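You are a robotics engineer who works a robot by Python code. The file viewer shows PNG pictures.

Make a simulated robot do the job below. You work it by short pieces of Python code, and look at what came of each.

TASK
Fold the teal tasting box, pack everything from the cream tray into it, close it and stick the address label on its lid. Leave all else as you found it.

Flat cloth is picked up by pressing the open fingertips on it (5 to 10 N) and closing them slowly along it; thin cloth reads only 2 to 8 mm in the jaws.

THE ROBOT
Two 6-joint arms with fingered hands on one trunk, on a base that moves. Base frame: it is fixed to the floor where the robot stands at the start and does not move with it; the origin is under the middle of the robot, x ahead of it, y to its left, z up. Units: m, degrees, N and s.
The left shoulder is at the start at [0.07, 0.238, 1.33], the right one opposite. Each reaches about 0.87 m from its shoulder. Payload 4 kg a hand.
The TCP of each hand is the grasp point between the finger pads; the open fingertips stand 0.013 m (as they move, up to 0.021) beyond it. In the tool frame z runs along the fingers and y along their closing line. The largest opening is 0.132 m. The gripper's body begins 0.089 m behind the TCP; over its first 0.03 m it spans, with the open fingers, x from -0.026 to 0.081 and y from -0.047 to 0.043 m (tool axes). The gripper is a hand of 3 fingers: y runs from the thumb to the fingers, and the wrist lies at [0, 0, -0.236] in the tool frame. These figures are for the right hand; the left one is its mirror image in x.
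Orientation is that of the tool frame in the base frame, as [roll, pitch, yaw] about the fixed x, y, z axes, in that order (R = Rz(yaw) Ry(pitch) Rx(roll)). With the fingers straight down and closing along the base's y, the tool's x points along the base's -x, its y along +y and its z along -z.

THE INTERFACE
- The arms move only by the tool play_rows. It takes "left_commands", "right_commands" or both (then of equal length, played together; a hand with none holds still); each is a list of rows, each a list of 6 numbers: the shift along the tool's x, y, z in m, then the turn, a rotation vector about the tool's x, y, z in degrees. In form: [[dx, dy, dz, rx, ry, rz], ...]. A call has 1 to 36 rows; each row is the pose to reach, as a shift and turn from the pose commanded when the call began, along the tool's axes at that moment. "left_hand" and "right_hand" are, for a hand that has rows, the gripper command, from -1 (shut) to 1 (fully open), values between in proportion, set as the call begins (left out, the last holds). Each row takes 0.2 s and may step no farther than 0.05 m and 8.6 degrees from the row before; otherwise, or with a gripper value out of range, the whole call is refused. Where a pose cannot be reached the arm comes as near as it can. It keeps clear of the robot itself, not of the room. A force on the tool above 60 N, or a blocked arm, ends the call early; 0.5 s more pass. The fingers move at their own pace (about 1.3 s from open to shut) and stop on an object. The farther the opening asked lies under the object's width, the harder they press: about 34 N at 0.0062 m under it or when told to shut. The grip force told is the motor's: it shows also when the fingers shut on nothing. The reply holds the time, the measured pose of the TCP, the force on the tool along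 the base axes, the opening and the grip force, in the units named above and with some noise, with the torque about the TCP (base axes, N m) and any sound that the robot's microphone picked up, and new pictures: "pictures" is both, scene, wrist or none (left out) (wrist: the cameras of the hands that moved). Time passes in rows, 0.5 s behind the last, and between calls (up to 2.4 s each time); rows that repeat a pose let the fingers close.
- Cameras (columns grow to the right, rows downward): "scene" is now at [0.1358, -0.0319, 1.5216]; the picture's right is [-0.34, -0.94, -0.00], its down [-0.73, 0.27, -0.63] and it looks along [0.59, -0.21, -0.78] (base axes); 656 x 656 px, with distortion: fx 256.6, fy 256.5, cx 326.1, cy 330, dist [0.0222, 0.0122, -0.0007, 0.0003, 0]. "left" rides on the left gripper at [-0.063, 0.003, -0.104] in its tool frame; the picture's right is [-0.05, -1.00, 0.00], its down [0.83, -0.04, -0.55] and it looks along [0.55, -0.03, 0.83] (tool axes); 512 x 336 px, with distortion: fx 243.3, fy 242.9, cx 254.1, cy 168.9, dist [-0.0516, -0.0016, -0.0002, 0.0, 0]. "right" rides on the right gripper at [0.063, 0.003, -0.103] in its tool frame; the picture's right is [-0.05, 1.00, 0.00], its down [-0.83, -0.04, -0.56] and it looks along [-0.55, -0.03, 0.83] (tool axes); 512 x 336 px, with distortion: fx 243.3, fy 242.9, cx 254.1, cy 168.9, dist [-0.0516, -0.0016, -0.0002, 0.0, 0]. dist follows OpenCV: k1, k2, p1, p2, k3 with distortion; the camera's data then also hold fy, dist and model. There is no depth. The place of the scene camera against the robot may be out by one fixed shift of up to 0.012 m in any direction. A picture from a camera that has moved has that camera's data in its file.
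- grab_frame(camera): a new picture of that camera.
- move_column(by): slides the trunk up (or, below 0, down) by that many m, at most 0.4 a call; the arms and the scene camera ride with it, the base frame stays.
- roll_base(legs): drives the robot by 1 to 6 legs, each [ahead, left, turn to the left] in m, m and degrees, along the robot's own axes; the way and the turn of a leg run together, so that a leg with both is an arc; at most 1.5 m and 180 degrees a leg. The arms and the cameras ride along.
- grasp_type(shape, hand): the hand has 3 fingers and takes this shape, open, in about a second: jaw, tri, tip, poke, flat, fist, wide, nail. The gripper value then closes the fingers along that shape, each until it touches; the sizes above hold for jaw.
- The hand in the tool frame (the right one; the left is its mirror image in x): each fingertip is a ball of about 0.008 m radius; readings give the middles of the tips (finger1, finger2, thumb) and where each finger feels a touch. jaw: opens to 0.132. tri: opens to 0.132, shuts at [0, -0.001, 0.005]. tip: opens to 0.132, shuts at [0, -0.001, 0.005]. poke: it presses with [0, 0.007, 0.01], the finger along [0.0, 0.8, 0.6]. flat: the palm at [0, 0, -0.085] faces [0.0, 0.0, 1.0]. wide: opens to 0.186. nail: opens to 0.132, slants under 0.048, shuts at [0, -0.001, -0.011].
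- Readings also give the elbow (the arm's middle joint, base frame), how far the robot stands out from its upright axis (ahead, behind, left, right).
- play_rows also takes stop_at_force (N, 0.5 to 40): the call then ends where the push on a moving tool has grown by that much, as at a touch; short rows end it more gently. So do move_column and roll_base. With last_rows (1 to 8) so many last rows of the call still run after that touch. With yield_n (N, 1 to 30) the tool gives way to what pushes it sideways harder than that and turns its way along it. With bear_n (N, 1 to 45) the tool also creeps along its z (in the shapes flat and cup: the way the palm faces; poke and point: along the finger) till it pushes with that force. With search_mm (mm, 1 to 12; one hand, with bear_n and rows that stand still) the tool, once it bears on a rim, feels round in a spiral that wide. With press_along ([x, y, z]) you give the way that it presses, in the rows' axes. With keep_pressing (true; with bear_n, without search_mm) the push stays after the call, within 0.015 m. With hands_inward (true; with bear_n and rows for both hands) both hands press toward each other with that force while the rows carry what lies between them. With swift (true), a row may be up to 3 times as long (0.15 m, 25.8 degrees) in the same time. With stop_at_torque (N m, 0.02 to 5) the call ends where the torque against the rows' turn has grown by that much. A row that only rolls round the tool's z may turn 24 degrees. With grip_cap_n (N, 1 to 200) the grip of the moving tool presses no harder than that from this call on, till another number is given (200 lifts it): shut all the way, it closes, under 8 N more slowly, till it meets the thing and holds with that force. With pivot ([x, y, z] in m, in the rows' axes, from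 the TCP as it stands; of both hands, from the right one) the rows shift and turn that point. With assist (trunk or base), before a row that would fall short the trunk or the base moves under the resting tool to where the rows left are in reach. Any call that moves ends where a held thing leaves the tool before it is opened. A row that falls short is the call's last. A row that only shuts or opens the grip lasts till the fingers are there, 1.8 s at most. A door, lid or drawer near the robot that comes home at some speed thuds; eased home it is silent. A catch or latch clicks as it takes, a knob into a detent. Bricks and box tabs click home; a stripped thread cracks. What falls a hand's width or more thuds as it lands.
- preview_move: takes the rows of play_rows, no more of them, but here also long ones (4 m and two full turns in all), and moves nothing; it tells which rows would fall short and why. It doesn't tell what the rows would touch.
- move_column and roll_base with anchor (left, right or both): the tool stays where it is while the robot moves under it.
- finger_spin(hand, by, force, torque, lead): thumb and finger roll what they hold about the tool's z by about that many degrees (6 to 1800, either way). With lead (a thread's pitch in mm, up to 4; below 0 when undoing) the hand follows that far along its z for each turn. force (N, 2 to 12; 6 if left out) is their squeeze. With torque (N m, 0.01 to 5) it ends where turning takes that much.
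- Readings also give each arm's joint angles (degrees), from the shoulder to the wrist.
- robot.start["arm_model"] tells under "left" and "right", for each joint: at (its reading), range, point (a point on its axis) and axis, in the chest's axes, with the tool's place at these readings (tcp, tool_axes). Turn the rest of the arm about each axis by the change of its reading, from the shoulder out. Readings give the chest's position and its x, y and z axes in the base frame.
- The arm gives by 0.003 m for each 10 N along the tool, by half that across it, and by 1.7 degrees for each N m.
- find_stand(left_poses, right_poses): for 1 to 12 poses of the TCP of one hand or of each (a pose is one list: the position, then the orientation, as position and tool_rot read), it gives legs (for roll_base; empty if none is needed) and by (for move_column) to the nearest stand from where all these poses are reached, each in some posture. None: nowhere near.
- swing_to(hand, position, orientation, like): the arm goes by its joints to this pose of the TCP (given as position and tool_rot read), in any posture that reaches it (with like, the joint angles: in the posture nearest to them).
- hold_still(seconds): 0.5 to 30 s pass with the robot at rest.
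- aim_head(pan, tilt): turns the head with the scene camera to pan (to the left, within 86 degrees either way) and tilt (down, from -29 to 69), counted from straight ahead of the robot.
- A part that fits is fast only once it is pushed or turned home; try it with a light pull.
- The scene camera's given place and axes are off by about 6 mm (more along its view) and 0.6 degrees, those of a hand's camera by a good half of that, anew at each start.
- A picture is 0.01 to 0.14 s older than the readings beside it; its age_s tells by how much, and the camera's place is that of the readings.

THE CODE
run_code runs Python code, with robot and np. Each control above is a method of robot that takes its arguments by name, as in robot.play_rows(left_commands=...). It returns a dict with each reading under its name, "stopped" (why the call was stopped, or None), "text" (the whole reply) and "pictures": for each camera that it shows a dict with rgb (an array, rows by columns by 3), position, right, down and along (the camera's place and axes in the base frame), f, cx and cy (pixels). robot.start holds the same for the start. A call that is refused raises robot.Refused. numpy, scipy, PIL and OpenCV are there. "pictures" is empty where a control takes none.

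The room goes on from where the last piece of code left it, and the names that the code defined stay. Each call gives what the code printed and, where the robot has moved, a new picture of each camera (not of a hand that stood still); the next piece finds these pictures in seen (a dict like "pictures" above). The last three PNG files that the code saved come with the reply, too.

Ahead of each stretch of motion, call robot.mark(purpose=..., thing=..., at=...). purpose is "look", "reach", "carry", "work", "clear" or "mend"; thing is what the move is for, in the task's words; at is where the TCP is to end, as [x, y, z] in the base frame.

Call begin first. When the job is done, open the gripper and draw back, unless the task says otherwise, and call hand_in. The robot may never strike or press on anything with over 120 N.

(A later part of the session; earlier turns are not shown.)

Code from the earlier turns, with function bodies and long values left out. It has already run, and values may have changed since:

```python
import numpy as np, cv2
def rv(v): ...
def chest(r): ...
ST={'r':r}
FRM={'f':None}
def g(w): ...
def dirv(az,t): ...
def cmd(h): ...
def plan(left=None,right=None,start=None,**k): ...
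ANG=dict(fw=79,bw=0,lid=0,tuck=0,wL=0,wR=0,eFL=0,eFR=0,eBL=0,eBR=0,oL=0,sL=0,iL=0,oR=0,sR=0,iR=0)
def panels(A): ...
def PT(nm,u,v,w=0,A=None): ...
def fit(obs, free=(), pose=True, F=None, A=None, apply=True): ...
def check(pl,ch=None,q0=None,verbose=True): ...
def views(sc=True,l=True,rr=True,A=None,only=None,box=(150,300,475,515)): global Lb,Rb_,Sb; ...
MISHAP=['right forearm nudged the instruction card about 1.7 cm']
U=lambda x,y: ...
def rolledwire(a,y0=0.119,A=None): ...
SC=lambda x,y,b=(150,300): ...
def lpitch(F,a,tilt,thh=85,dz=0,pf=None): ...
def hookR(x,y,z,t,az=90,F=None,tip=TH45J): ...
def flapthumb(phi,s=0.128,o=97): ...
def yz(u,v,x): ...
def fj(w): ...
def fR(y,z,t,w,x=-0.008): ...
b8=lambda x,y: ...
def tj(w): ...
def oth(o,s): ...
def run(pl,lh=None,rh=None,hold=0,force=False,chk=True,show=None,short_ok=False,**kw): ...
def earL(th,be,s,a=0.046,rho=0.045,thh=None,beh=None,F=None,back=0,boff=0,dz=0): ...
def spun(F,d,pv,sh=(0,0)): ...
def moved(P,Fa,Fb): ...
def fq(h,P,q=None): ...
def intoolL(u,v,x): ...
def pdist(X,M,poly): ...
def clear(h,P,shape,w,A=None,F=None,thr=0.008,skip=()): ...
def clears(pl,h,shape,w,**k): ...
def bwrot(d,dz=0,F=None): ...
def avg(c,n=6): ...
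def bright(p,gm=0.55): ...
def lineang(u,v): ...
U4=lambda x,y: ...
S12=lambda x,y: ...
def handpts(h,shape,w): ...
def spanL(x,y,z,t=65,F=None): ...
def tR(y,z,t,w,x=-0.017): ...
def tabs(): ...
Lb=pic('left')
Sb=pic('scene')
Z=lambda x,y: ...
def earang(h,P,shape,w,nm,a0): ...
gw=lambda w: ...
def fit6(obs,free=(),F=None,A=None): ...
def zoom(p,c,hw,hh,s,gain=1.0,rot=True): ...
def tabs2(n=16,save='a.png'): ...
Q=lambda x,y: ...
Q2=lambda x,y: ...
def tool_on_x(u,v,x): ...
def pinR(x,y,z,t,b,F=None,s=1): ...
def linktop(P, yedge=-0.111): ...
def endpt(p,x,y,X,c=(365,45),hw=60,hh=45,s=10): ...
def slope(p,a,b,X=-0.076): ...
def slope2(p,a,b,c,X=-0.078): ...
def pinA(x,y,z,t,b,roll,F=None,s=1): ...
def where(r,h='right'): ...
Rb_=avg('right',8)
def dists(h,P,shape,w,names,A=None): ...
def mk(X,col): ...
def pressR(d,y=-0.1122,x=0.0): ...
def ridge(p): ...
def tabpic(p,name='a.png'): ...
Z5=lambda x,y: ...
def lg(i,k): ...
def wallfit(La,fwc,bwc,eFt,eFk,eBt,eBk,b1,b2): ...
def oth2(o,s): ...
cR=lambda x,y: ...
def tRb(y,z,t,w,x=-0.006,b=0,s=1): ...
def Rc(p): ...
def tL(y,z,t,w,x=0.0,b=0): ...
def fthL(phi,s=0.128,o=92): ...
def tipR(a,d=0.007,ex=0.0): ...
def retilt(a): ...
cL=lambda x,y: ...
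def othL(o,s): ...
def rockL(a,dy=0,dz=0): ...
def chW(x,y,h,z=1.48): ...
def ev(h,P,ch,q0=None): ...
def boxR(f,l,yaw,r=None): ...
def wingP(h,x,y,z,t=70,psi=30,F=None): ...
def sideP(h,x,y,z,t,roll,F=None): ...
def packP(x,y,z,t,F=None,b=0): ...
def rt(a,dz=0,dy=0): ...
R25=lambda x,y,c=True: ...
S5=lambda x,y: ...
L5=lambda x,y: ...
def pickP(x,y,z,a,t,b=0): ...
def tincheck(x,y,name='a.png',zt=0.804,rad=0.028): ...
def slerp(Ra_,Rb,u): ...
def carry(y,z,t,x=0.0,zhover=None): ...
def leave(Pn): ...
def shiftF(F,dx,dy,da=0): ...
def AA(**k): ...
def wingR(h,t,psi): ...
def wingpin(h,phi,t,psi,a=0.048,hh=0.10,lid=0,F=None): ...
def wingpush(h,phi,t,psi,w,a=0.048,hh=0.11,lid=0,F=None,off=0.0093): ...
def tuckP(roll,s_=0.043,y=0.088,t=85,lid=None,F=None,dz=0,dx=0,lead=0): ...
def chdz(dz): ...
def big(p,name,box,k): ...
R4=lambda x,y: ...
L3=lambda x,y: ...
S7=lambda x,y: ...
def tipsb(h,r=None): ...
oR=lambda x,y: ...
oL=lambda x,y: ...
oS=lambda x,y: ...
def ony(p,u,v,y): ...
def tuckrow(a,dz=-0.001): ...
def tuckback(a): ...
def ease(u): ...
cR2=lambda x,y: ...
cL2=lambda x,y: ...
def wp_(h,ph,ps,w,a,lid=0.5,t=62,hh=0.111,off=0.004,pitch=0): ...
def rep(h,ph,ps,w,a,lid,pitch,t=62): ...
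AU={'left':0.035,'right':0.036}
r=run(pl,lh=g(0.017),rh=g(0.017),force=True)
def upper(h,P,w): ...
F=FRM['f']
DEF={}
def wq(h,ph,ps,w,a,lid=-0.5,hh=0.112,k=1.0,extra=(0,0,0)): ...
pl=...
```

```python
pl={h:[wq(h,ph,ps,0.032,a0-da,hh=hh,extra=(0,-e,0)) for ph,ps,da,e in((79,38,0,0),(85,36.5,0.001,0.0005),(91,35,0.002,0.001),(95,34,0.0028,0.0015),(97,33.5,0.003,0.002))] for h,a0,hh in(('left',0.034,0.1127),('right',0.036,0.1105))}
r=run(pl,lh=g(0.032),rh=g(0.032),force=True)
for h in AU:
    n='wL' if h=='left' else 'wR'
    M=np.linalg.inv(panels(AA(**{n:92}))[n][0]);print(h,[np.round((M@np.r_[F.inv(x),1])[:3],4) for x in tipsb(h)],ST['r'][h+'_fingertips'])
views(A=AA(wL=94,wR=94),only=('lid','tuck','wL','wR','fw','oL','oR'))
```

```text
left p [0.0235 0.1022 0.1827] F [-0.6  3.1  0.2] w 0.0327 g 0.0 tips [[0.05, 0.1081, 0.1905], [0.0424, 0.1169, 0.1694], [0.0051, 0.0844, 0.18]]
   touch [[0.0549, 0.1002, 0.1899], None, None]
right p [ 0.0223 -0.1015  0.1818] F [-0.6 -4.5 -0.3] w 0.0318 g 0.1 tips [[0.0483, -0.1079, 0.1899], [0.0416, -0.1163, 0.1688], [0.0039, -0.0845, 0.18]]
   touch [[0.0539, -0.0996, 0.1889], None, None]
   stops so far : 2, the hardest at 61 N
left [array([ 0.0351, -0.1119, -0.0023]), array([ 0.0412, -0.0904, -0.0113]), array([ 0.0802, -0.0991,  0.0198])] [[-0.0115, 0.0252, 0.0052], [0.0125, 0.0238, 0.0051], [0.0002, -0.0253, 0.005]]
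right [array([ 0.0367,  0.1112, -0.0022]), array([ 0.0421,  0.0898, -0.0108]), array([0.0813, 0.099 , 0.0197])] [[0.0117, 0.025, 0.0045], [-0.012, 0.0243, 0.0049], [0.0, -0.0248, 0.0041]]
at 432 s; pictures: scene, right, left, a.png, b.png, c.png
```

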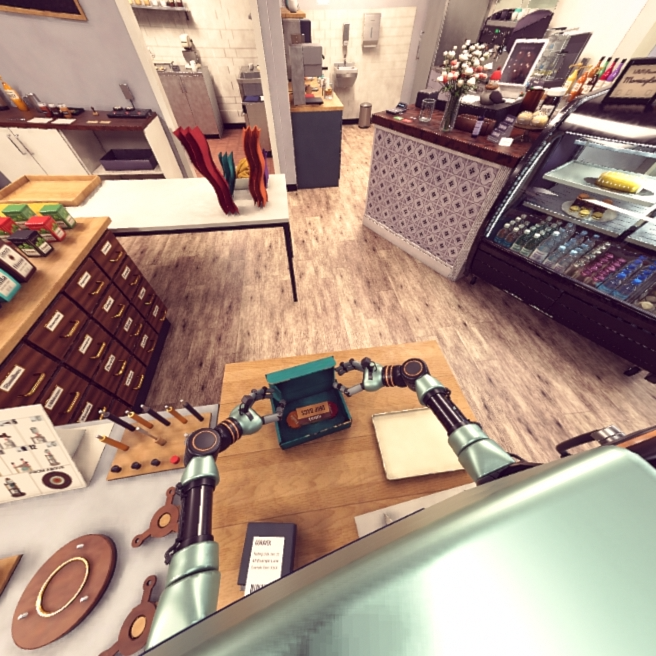

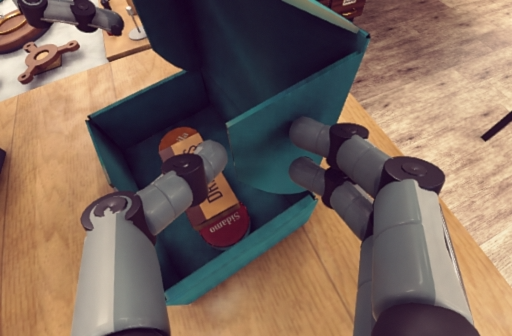

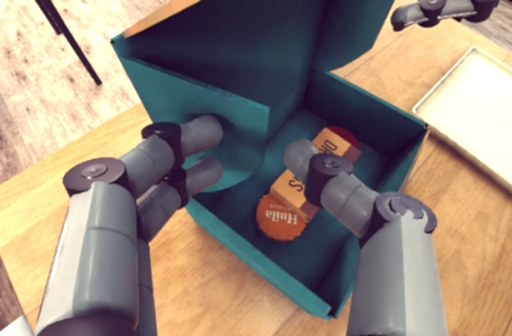

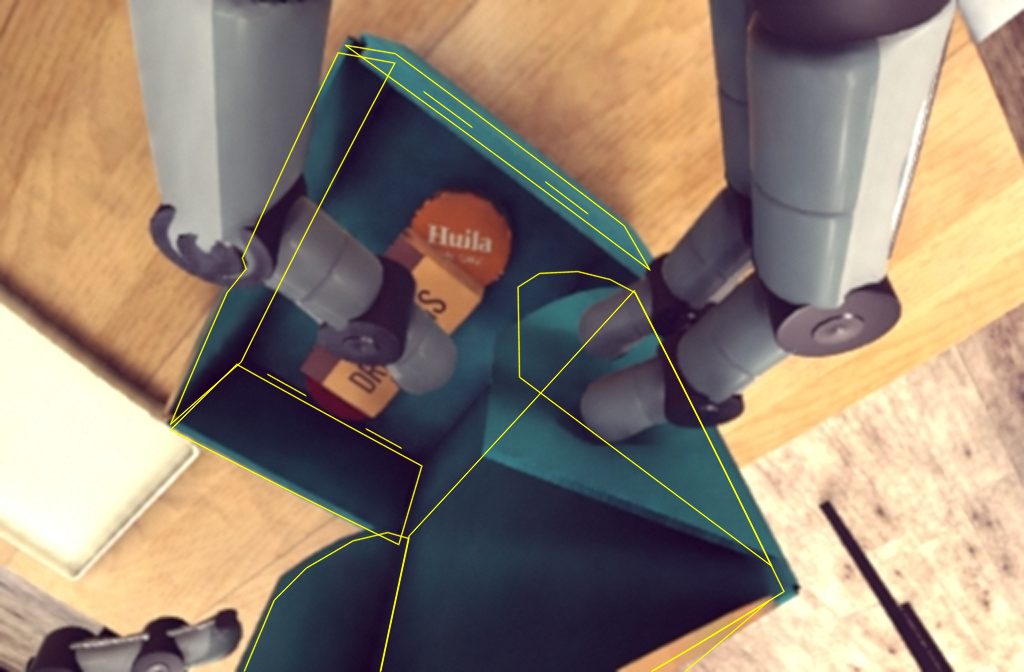

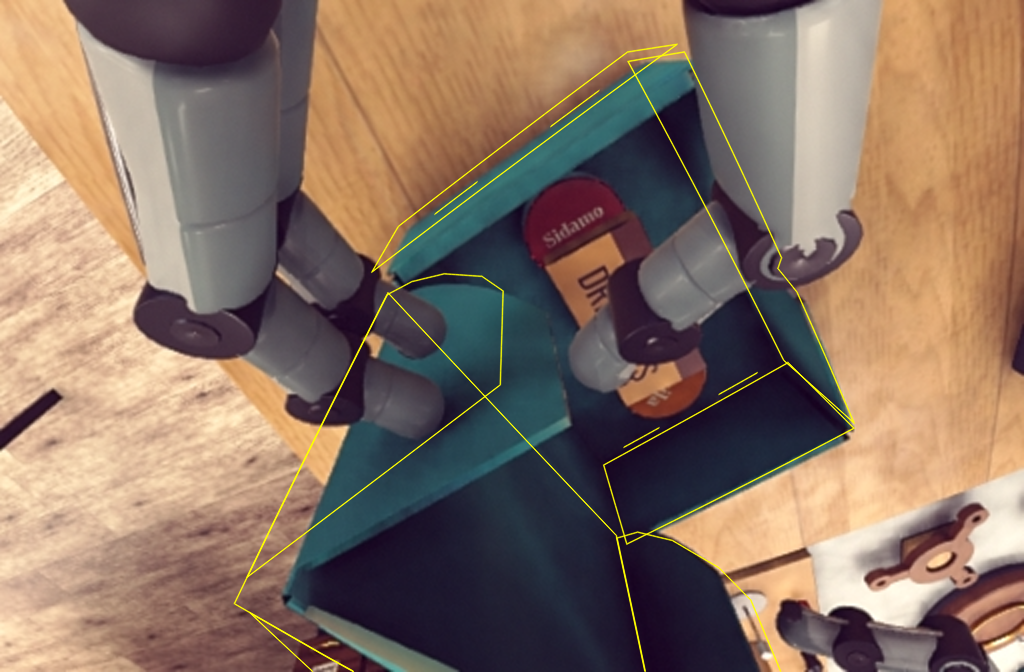

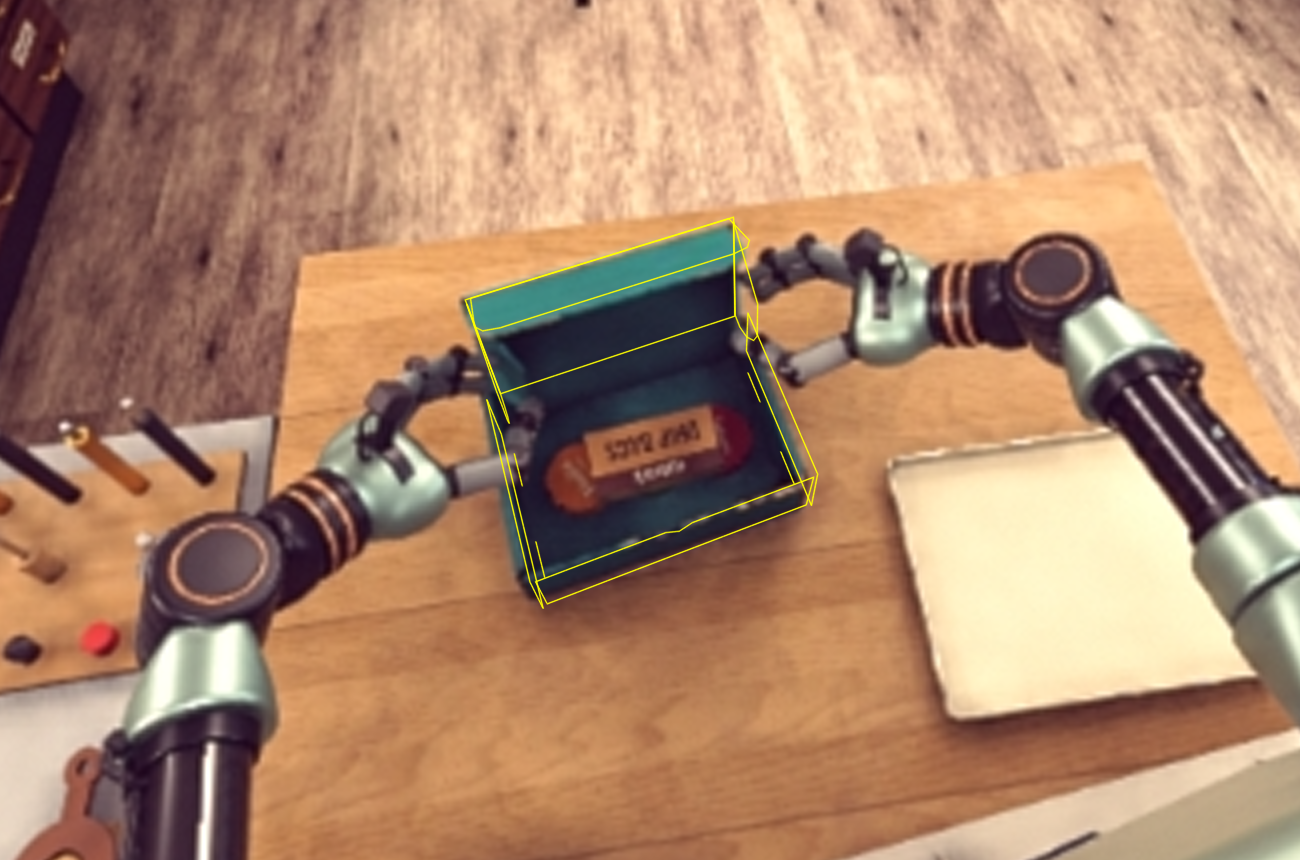

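```python
ANG.update(wL=106,wR=103)
obs=[(Lb,cL2(346,42),'fw',(.074,-.115)),(Lb,cL2(168,422),'fw',(.074,.115)),(Lb,cL2(484,456),'wL',(.0625,-.118)),(Lb,cL2(797,590),'lid',(.146,.107)),(Lb,cL2(398,540),'lid',(0,-.107)),
     (Rb_,cR2(692,68),'fw',(.074,.115)),(Rb_,cR2(851,437),'fw',(.074,-.115)),(Rb_,cR2(568,425),'wR',(.0625,.118)),(Rb_,cR2(287,600),'lid',(.146,-.107)),(Rb_,cR2(547,318),'wR',(.0625,.07))]
Fn=fit(obs,free=('wL','wR','lid'),apply=True);F=FRM['f']
for h in AU:
    n='wL' if h=='left' else 'wR'
    M=np.linalg.inv(panels(ANG)[n][0]);print(h,[np.round((M@np.r_[F.inv(x),1])[:3],4) for x in tipsb(h)],F.inv(tipsb(h)[0]))
Hh=PT('lid',0,0);print(Hh)
def lidturn(h,P0,da,dr=0,w=0.032,dy=0):
    F=FRM['f'];u=F.inv(upper(h,P0,w));v=u-np.array([Hh[0],u[1],Hh[2]]);v2=rv([0,-da,0])@v*(1-dr/np.linalg.norm(v))
    return P0[0]+F.R@(v2-v+np.array([0,dy*(1 if h=='left' else -1),0])),P0[1]
P0={h:cmd(h) for h in AU}
for da in(20,40,50,54,57):
  for h in AU:
    P=lidturn(h,P0[h],da,0.002);n='wL' if h=='left' else 'wR'
    q,e,cd,j2=ev(h,P,chest(ST['r']),ST['r'][h+'_joint angles'])
    print(da,h,F.inv(P[0]),clear(h,P,'jaw',0.032,A=AA(lid=ANG['lid']+da),skip=(n,),thr=0.015),'e%.3f card %.3f j2 %.1f'%(e,cd,j2))
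```

```text
shift [-0.0036  0.0066] dyaw -1.9 {'wL': np.float64(122.9), 'wR': np.float64(105.9), 'lid': np.float64(1.0)} res px [4.2 5.  3.6 9.4 4.7 5.4 1.2 4.4 6.2 4.2] W [0.5159 0.0051] 10.1
left [array([ 0.0289, -0.1127, -0.0143]), array([ 0.0304, -0.0915, -0.0254]), array([ 0.0794, -0.1011, -0.0169])] [0.0502 0.1033 0.1905]
right [array([ 0.0239,  0.1123, -0.0127]), array([ 0.0272,  0.0911, -0.0226]), array([ 0.073 ,  0.1012, -0.0039])] [ 0.0558 -0.1126  0.1899]
[0.0792 0.     0.0769]
20 left [-0.012   0.0926  0.162 ]  e0.000 card 0.270 j2 1.5
20 right [-0.0068 -0.1048  0.1639]  e0.000 card 0.047 j2 27.1
40 left [-0.0399  0.0926  0.1338]  e0.000 card 0.268 j2 2.0
40 right [-0.0358 -0.1048  0.1375]  e0.000 card 0.033 j2 26.4
50 left [-0.0498  0.0926  0.1166] tuck-th2 12 e0.000 card 0.268 j2 2.3
50 right [-0.0464 -0.1048  0.121 ] tuck-th1 11 e0.000 card 0.026 j2 25.7
54 left [-0.0529  0.0926  0.1092] eFL-f10t 14, tuck-th2 7, oL-f10 13, sL-f10t 10, iL-f10t 10 e0.000 card 0.268 j2 2.5
54 right [-0.0498 -0.1048  0.1139] tuck-th1 6, oR-f20t 15, sR-f20t 14, iR-f20t 14 e0.000 card 0.023 j2 25.4
57 left [-0.0549  0.0926  0.1036] eFL-f10t 9, tuck-th1 3, oL-f10 8, sL-f10t 5, iL-f10t 5 e0.000 card 0.268 j2 2.6
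57 right [-0.052  -0.1048  0.1084] eFR-f20t 13, tuck-th1 3, oR-f20t 9, sR-f20t 9, iR-f20t 9 e0.000 card 0.021 j2 25.1
at 432 s; pictures: none, as the robot has not moved
```

```python
pl={h:[lidturn(h,P0[h],da,dr,dy=dy if h=='left' else -dy) for da,dr,dy in((1,0.0012,0),(5,0.002,0.0003),(11,0.0024,0.0008),(18,0.0026,0.0012),(24,0.0027,0.0015),(28,0.0028,0.0015))] for h in AU}
robot.mark(purpose='work',thing='lid of the tasting box: lower it with the wings inside the side walls',at=[float(v) for v in lidturn('right',P0['right'],52,0.003)[0]])
r=run(pl,force=True)
A=AA(lid=27,wL=112,wR=104)
for h in AU:
    n='wL' if h=='left' else 'wR'
    M=np.linalg.inv(panels(A)[n][0]);print(h,[np.round((M@np.r_[F.inv(x),1])[:3],4) for x in tipsb(h)])
views(A=A,only=('lid','tuck','wL','wR','fw','oL','oR'))
```

```text
left p [-0.0247  0.0926  0.1517] F [ 0.4 -0.4 -0.7] w 0.0324 g 0.0 tips [[0.0016, 0.0991, 0.1593], [-0.0062, 0.1075, 0.1382], [-0.0428, 0.0744, 0.1493]]
right p [-0.0185 -0.1044  0.1538] F [ 0.   0.4 -0.2] w 0.0317 g 0.0 tips [[0.0078, -0.1096, 0.1619], [0.0014, -0.1183, 0.1408], [-0.0376, -0.0883, 0.152]]
   stops so far : 2, the hardest at 61 N
left [array([ 0.0368, -0.1071, -0.0063]), array([ 0.0483, -0.0912, -0.0201]), array([ 0.0874, -0.1164, -0.0002])]
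right [array([ 0.0283,  0.107 , -0.0097]), array([ 0.0402,  0.0904, -0.0217]), array([ 0.0775,  0.1168, -0.    ])]
at 434 s; pictures: scene, right, left, a.png, b.png, c.png
```

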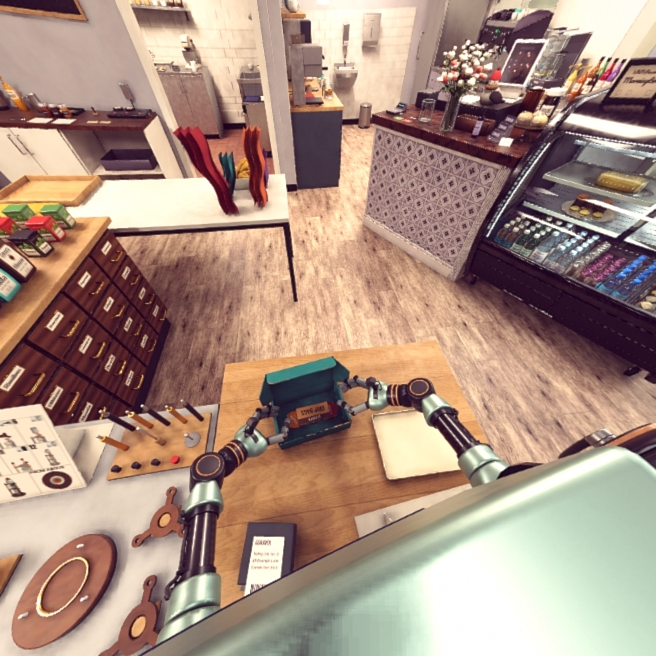

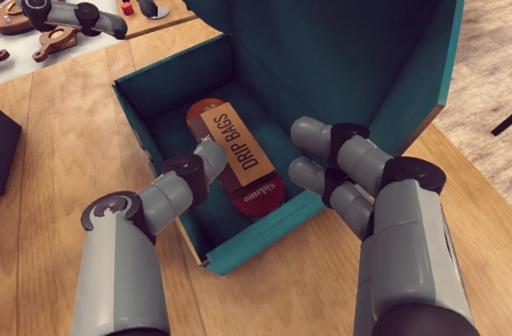

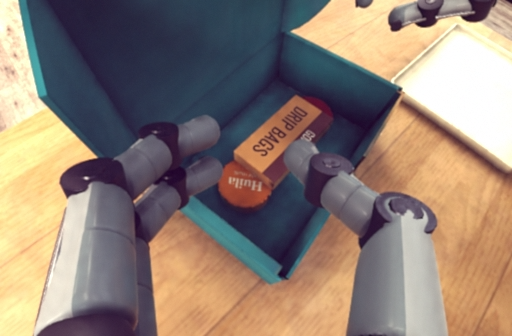

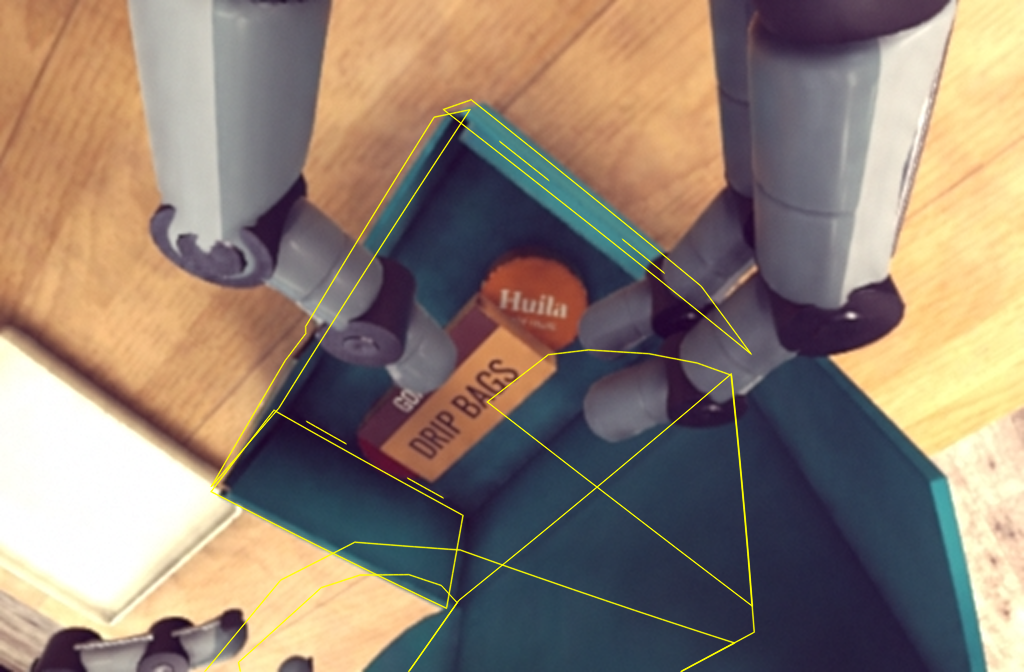

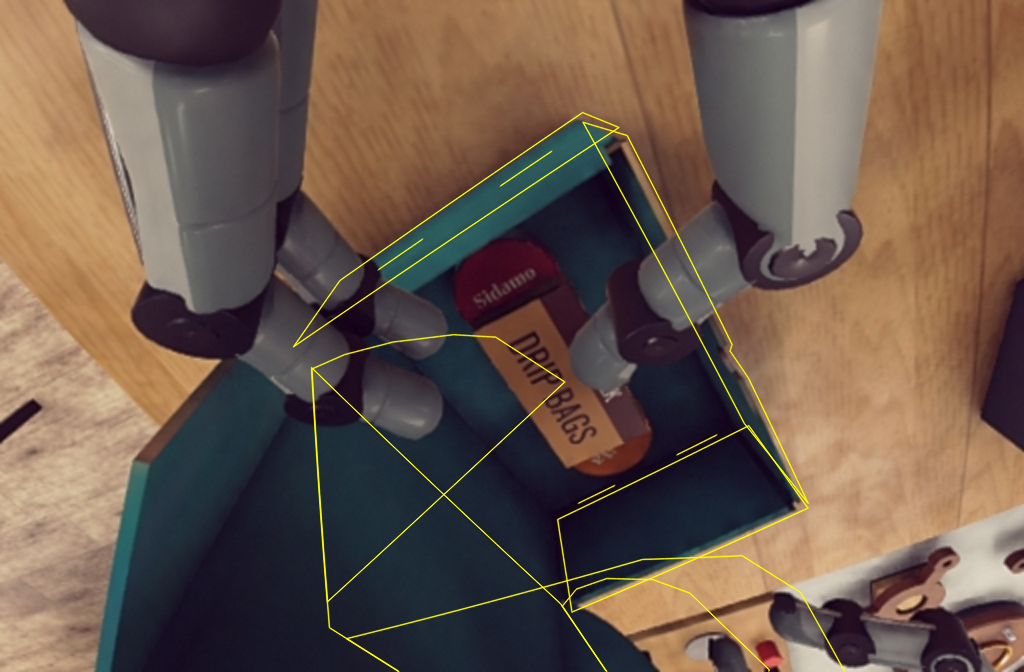

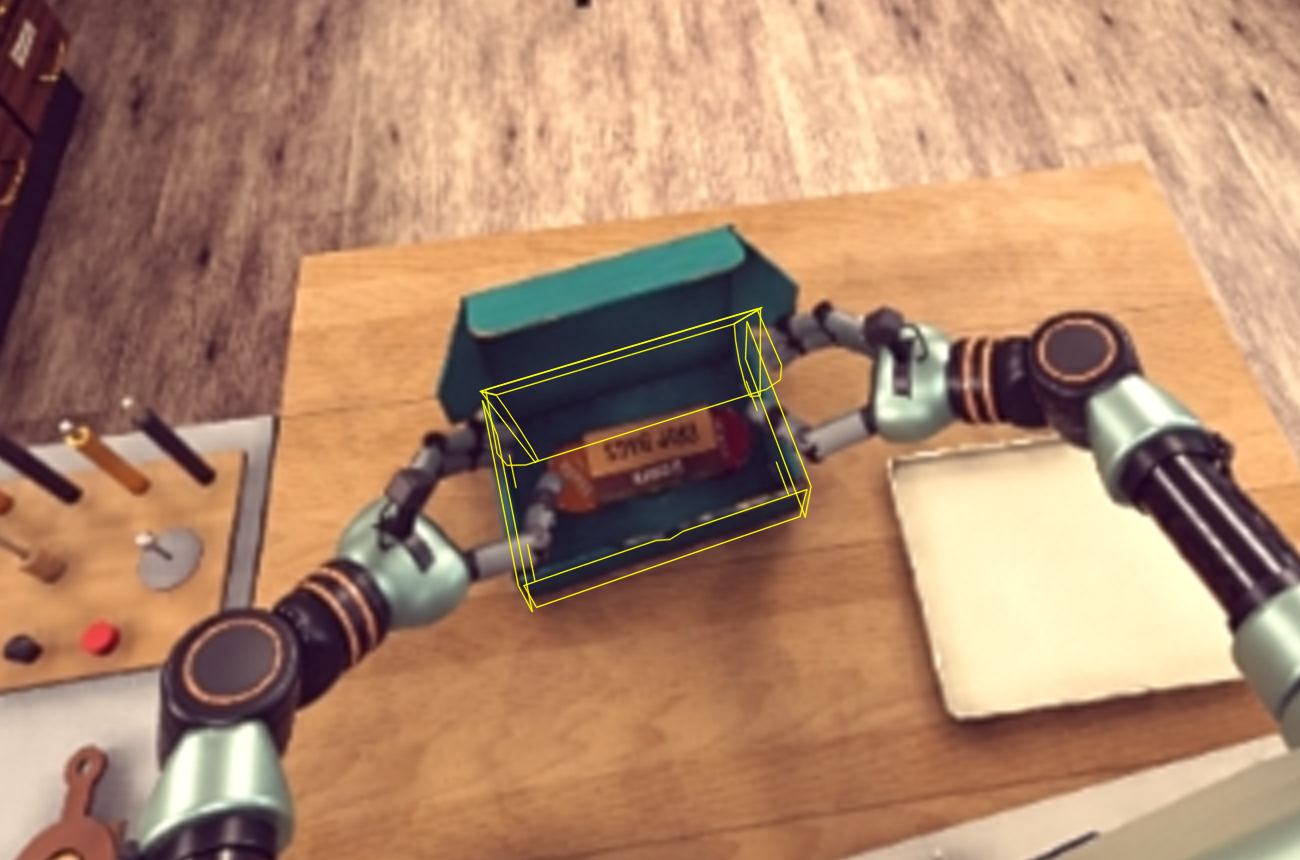

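```python
MISHAP.append('first try to lower the lid: fingertips slid off both wings, lid sprang upright again; redone with fingers behind the lid')
ANG.update(wL=52,wR=50,lid=2)
S4=lambda x,y:tuple(np.array(SC(x,y,(175,300)))-[0.3,-0.8])
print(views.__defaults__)
S4=lambda x,y:tuple(np.array(SC(x,y,views.__defaults__[-1][:2]))-[0.3,-0.8])
obs=[(Lb,cL2(457,117),'fw',(.074,-.115)),(Lb,cL2(220,492),'fw',(.074,.115)),(Lb,cL2(938,480),'wL',(.0625,-.118)),(Lb,cL2(318,332),'fw',(.066,0)),
     (Rb_,cR2(618,147),'fw',(.074,.115)),(Rb_,cR2(795,503),'fw',(.074,-.115)),(Rb_,cR2(140,462),'wR',(.0625,.118)),(Rb_,cR2(726,355),'fw',(.066,0)),
     (Sb,S4(462,298),'lid',(.148,.107)),(Sb,S4(733,226),'lid',(.148,-.107)),(Sb,S4(438,390),'wL',(.0625,-.118)),(Sb,S4(797,288),'wR',(.0625,.118)),(Sb,S4(484,334),'tuck',(.068,.092)),(Sb,S4(738,265),'tuck',(.068,-.092))]
Fn=fit(obs,free=('wL','wR','lid','tuck'),apply=True);F=FRM['f']
views(only=('lid','tuck','wL','wR','fw','oL','oR'))
```

```text
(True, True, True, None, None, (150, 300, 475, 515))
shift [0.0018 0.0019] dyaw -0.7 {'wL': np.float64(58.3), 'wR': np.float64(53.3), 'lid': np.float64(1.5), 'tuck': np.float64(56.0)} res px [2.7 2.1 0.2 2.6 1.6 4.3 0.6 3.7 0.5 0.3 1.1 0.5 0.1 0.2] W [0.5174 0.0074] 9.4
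at 434 s; pictures: a.png, b.png, c.png
```

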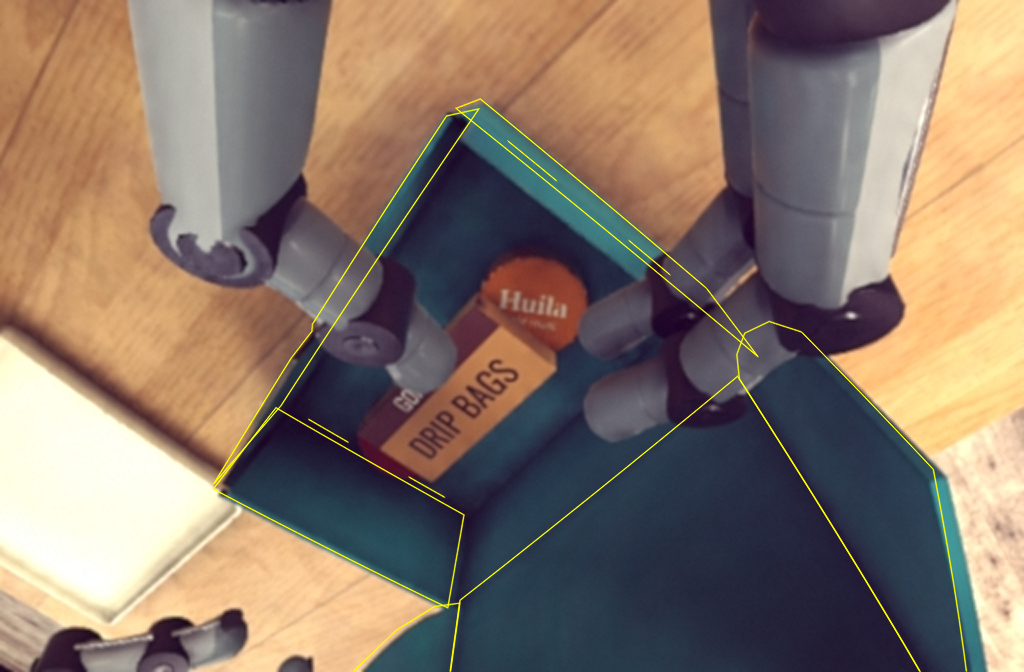

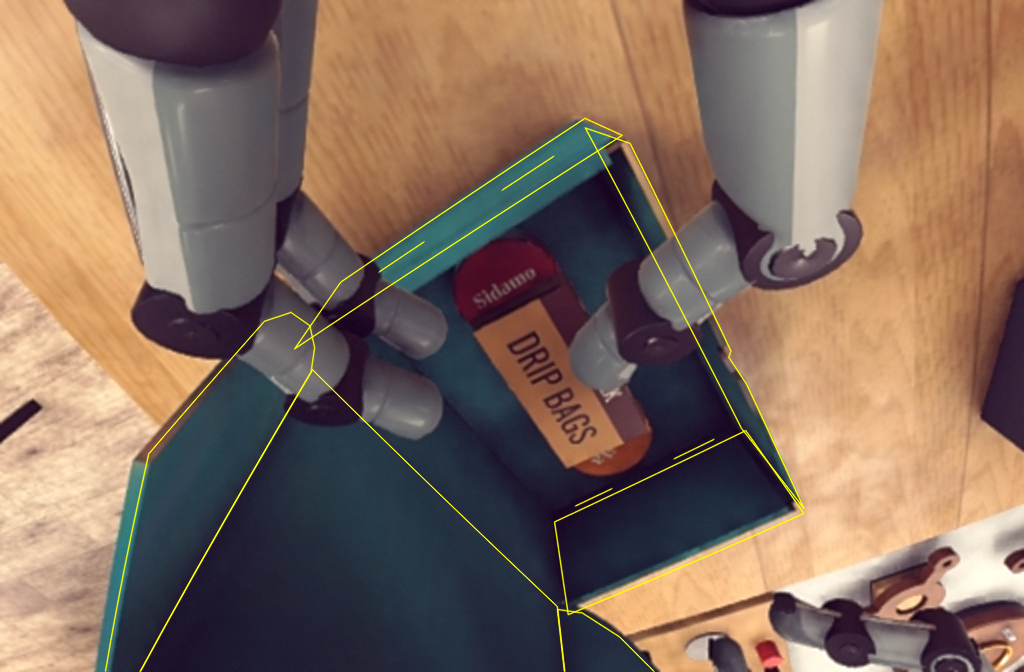

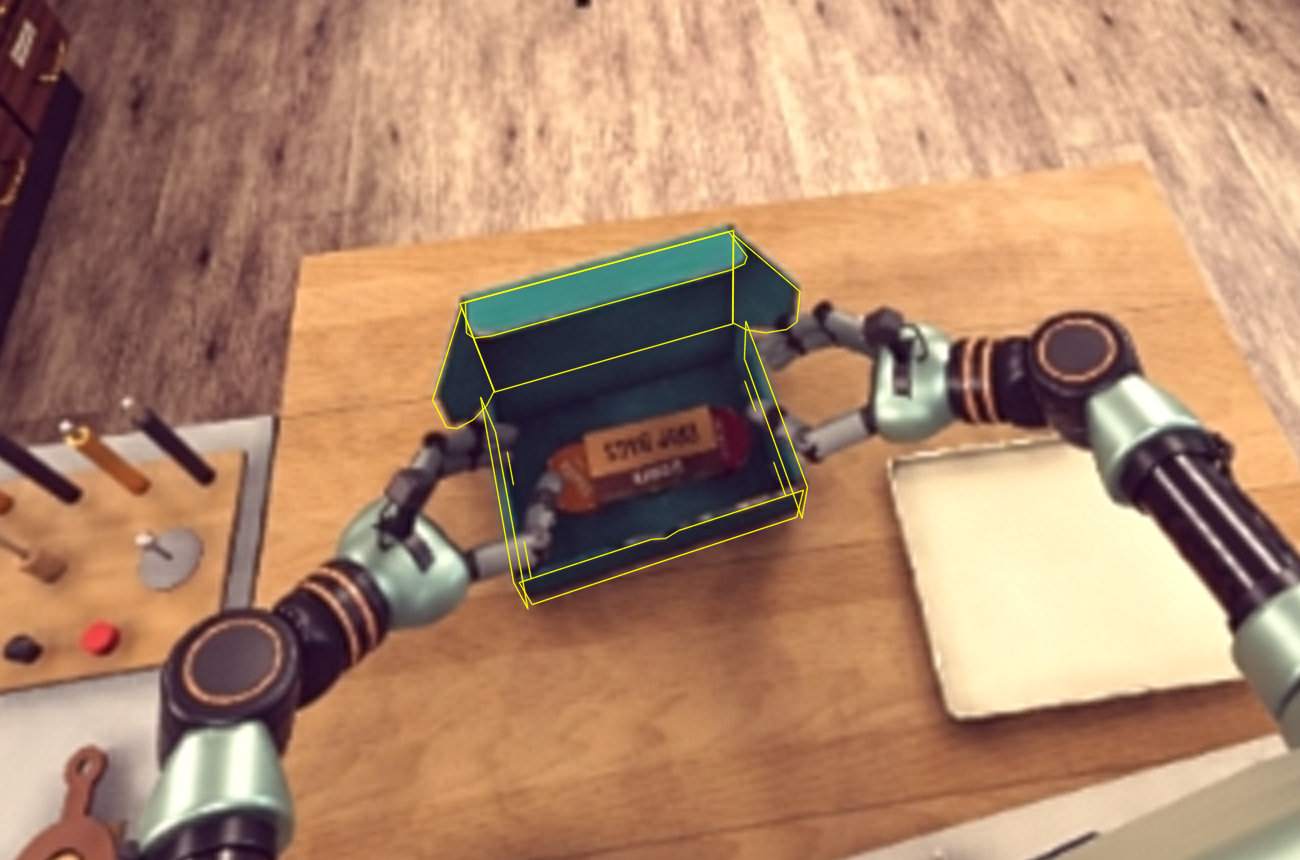

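```python
SP=dict(aw=0.042,ht=0.098,hf=0.128,yf=0.094,ref=92)
def twoR(vt,vw,zh):
    a=vt/np.linalg.norm(vt);b=vw/np.linalg.norm(vw)
    a2=np.array([0,0,1.])-a*a[2];a2/=np.linalg.norm(a2);b2=zh-b*(b@zh);b2/=np.linalg.norm(b2)
    return np.array([b,b2,np.cross(b,b2)]).T@np.array([a,a2,np.cross(a,a2)])
def strad(h,phi,lid,t=55,psi=3,inw=0.0,down=0.0,out=0.0,ret=False):
    F=FRM['f'];s=1 if h=='left' else -1;n='wL' if s>0 else 'wR'
    Tb=lambda ph:PT(n,SP['aw'],-s*SP['ht'],-0.0085,AA(lid=lid,**{n:ph}))
    Fb=PT('lid',SP['hf'],s*SP['yf'],-0.009,AA(lid=lid));v=Fb-Tb(SP['ref'])
    w=np.sqrt(v@v-0.012**2)-0.0165;tt=np.array([0,-(w/2+0.0085),0.0042]);ff=np.array([-s*0.012,w/2+0.008,0.005])
    R=twoR(ff-tt,v,dirv(-s*(90-psi),t))
    p=Tb(phi)-R@tt+np.array([0,-s*inw,-down])-out*R[:,2]
    if ret: return w,R
    return F.p(p),F.R@R
print(PT('lid',0.128,0.094,-0.009))
ch=chest(ST['r']);WS=strad('left',92,2,ret=True)[0];print('w',WS)
def partd(h,P,w,A):
    H,N_=handpts(h,'jaw',w);X=np.array([FRM['f'].inv(P[0]+P[1]@v) for v in H[:,:3]]);o=[]
    for nm in('lid','tuck','wL' if h=='left' else 'wR','sL' if h=='left' else 'sR','fw'):
        d=pdist(X,*panels(A)[nm])-H[:,3]
        for pre_ in('f1','f2','th','cam','palm'):
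            m=np.array([k.startswith(pre_) for k in N_]);i=np.where(m)[0][d[m].argmin()]
            if d[i]<0.012: o.append('%s-%s %.0f'%(nm,N_[i],d[i]*1000))
    return ', '.join(o)
for ph,lid,t,psi in((56,2,55,3),(75,2,55,3),(92,2,55,3),(92,15,58,4),(92,30,60,6),(92,45,62,8),(92,55,62,10),(92,62,62,10)):
    for h in('left','right'):
        P=strad(h,ph,lid,t,psi);q,e,cd,j2=ev(h,P,ch,ST['r'][h+'_joint angles']);z=F.R.T@P[1][:,2]
        print(ph,lid,h[0],F.inv(P[0]),'z',z.round(2),'e%.3f card %.3f j2 %.1f'%(e,cd,j2),q.round(0)[3:],partd(h,P,WS,AA(lid=lid,wL=ph,wR=ph)))
```

```text
[0.0904 0.094  0.2048]
w 0.04502953933351044
56 2 l [0.0783 0.1345 0.1883] z [ 0.03 -0.81 -0.58] e0.000 card 0.376 j2 13.1 [ 39.  56. -80. -41.] wL-th0t -1
56 2 r [ 0.0783 -0.1345  0.1883] z [ 0.03  0.81 -0.58] e0.000 card 0.189 j2 29.6 [ 36.  69. -86. -47.] wR-th0t -1
75 2 l [0.07   0.123  0.1884] z [ 0.03 -0.81 -0.58] e0.000 card 0.362 j2 11.2 [ 44.  55. -80. -39.] lid-f20t 4, wL-f20t 4, wL-th0t -1
75 2 r [ 0.07   -0.123   0.1884] z [ 0.03  0.81 -0.58] e0.000 card 0.170 j2 28.0 [ 43.  69. -86. -44.] lid-f10t 4, wR-f10t 4, wR-th0t -1
92 2 l [0.0661 0.111  0.1884] z [ 0.03 -0.81 -0.58] e0.000 card 0.353 j2 9.7 [ 46.  54. -80. -37.] lid-f10t 10, lid-f20t 0, tuck-f21 6, wL-f10t 10, wL-f20 4, wL-th0t -1
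92 2 r [ 0.0661 -0.111   0.1884] z [ 0.03  0.81 -0.58] e0.000 card 0.159 j2 26.6 [ 46.  69. -85. -42.] lid-f10t 0, lid-f20t 10, tuck-f11 6, wR-f10 4, wR-f20t 10, wR-th0t -1
92 15 l [0.0417 0.1107 0.182 ] z [ 0.09 -0.86 -0.5 ] e0.000 card 0.342 j2 8.9 [ 52.  61. -78. -51.] lid-f10t 10, lid-f20t 0, tuck-f21 8, wL-f10t 10, wL-f20 4, wL-th0t -1
92 15 r [ 0.0417 -0.1107  0.182 ] z [ 0.09  0.86 -0.5 ] e0.000 card 0.126 j2 26.6 [ 51.  78. -83. -56.] lid-f10t 0, lid-f20t 10, tuck-f11 8, wR-f10 4, wR-f20t 10, wR-th0t -1
92 30 l [0.0163 0.1103 0.1683] z [ 0.14 -0.89 -0.43] e0.000 card 0.337 j2 9.7 [ 54.  68. -76. -69.] lid-f10t 10, lid-f20t 0, tuck-f20 9, wL-f10t 11, wL-f20 5, wL-th0t -1
92 30 r [ 0.0163 -0.1103  0.1683] z [ 0.14  0.89 -0.43] e0.000 card 0.104 j2 27.3 [ 51.  85. -81. -74.] lid-f10t 0, lid-f20t 10, tuck-f10 9, wR-f10 5, wR-f20t 11, wR-th0t -1
92 45 l [-0.0047  0.11    0.1486] z [ 0.16 -0.92 -0.36] e0.000 card 0.339 j2 10.4 [ 48.  75. -75. -90.] lid-f10t 10, lid-f20t 0, tuck-f20 10, wL-f10t 11, wL-f20 5, wL-th0t -1
92 45 r [-0.0047 -0.11    0.1486] z [ 0.16  0.92 -0.36] e0.000 card 0.099 j2 26.9 [ 44.  90. -81. -96.] lid-f10t 0, lid-f20t 10, tuck-f10 10, wR-f10 5, wR-f20t 11, wR-th0t -1
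92 55 l [-0.0156  0.1098  0.1328] z [ 0.17 -0.93 -0.32] e0.000 card 0.335 j2 10.6 [  42.   79.  -74. -106.] lid-f10t 10, lid-f20t 0, tuck-f20 11, wL-f10t 11, wL-f20 5, wL-th0t -1
92 55 r [-0.0156 -0.1098  0.1328] z [ 0.17  0.93 -0.32] e0.000 card 0.104 j2 26.3 [  35.   93.  -82. -112.] lid-f10t 0, lid-f20t 10, tuck-f10 11, wR-f10 5, wR-f20t 11, wR-th0t -1
92 62 l [-0.0214  0.1095  0.1208] z [ 0.16 -0.94 -0.3 ] e0.000 card 0.339 j2 10.8 [  32.   81.  -75. -119.] lid-f10t 9, lid-f20t 0, tuck-f20 11, wL-f10t 11, wL-f20 5, wL-th0t -1, sL-th0 3
92 62 r [-0.0214 -0.1095  0.1208] z [ 0.16  0.94 -0.3 ] e0.000 card 0.136 j2 26.3 [  19.   92.  -84. -128.] lid-f10t 0, lid-f20t 9, tuck-f10 11, wR-f10 5, wR-f20t 11, wR-th0t -1, sR-th0t 2
at 434 s; pictures: none, as the robot has not moved
```

```python
way={}
for h in('left','right'):
    s=1 if h=='left' else -1;R0=cmd(h)[1];Pe=strad(h,ANG['wL' if s>0 else 'wR']-9,ANG['lid'],55,5)
    way[h]=[(F.p([-0.035,s*0.155,0.172]),slerp(R0,Pe[1],0.25)),(F.p([0.02,s*0.185,0.195]),slerp(R0,Pe[1],0.6)),(Pe[0]-0.03*Pe[1][:,2]+F.R@[-0.002,0,0],Pe[1]),Pe]
pl=plan(left=way['left'],right=way['right'],v=0.034,rad=0.025)
check(pl)
for h in pl: print(h);clears(pl,h,'jaw',WS,thr=0.012)
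```

```text
left 9 rows ikerr 0.000 card 0.289 rods 0.111 q [ 33.   0.   0.  39.  55. -79. -40.] j2margin 5 j4min 39 |j5|max 68 |j6| 54-83 |j7|max 40
right 9 rows ikerr 0.000 card 0.047 rods 0.459 q [ 33.  17.   0.  33.  68. -85. -48.] j2margin 29 j4min 33 |j5|max 93 |j6| 57-87 |j7|max 48
left
  row 9 wL-th0t 5
right
  row 1 wR-f11 11
  row 9 wR-th0t 5
at 434 s; pictures: none, as the robot has not moved
```

```python
robot.mark(purpose='mend',thing='lid of the tasting box: thumbs on the wings, fingers behind the lid',at=[float(v) for v in pl['right'][-1][0]])
r=run(pl,lh=g(WS),rh=g(WS),force=True)
print(r['left_fingertips'],r['right_fingertips'])
views(only=('lid','tuck','wL','wR','fw','oL','oR'))
```

```text
left p [0.082  0.1367 0.1896] F [ 0.2  0.4 -0.7] w 0.0452 g 0.1 tips [[0.1051, 0.12, 0.2055], [0.1141, 0.1328, 0.1887], [0.0524, 0.1404, 0.1762]]
right p [ 0.0885 -0.1393  0.1869] F [-0.2 -0.4 -0.1] w 0.0442 g 0.1 tips [[0.111, -0.122, 0.2024], [0.1217, -0.1361, 0.1856], [0.0592, -0.1415, 0.1729]]
   stops so far : 2, the hardest at 61 N
[[-0.0117, 0.03, 0.0048], [0.0112, 0.0299, 0.0048], [0.0, -0.0325, 0.004]] [[0.0121, 0.0295, 0.0057], [-0.0123, 0.0307, 0.0046], [0.0001, -0.032, 0.0054]]
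at 436 s; pictures: scene, right, left, a.png, b.png, c.png
```

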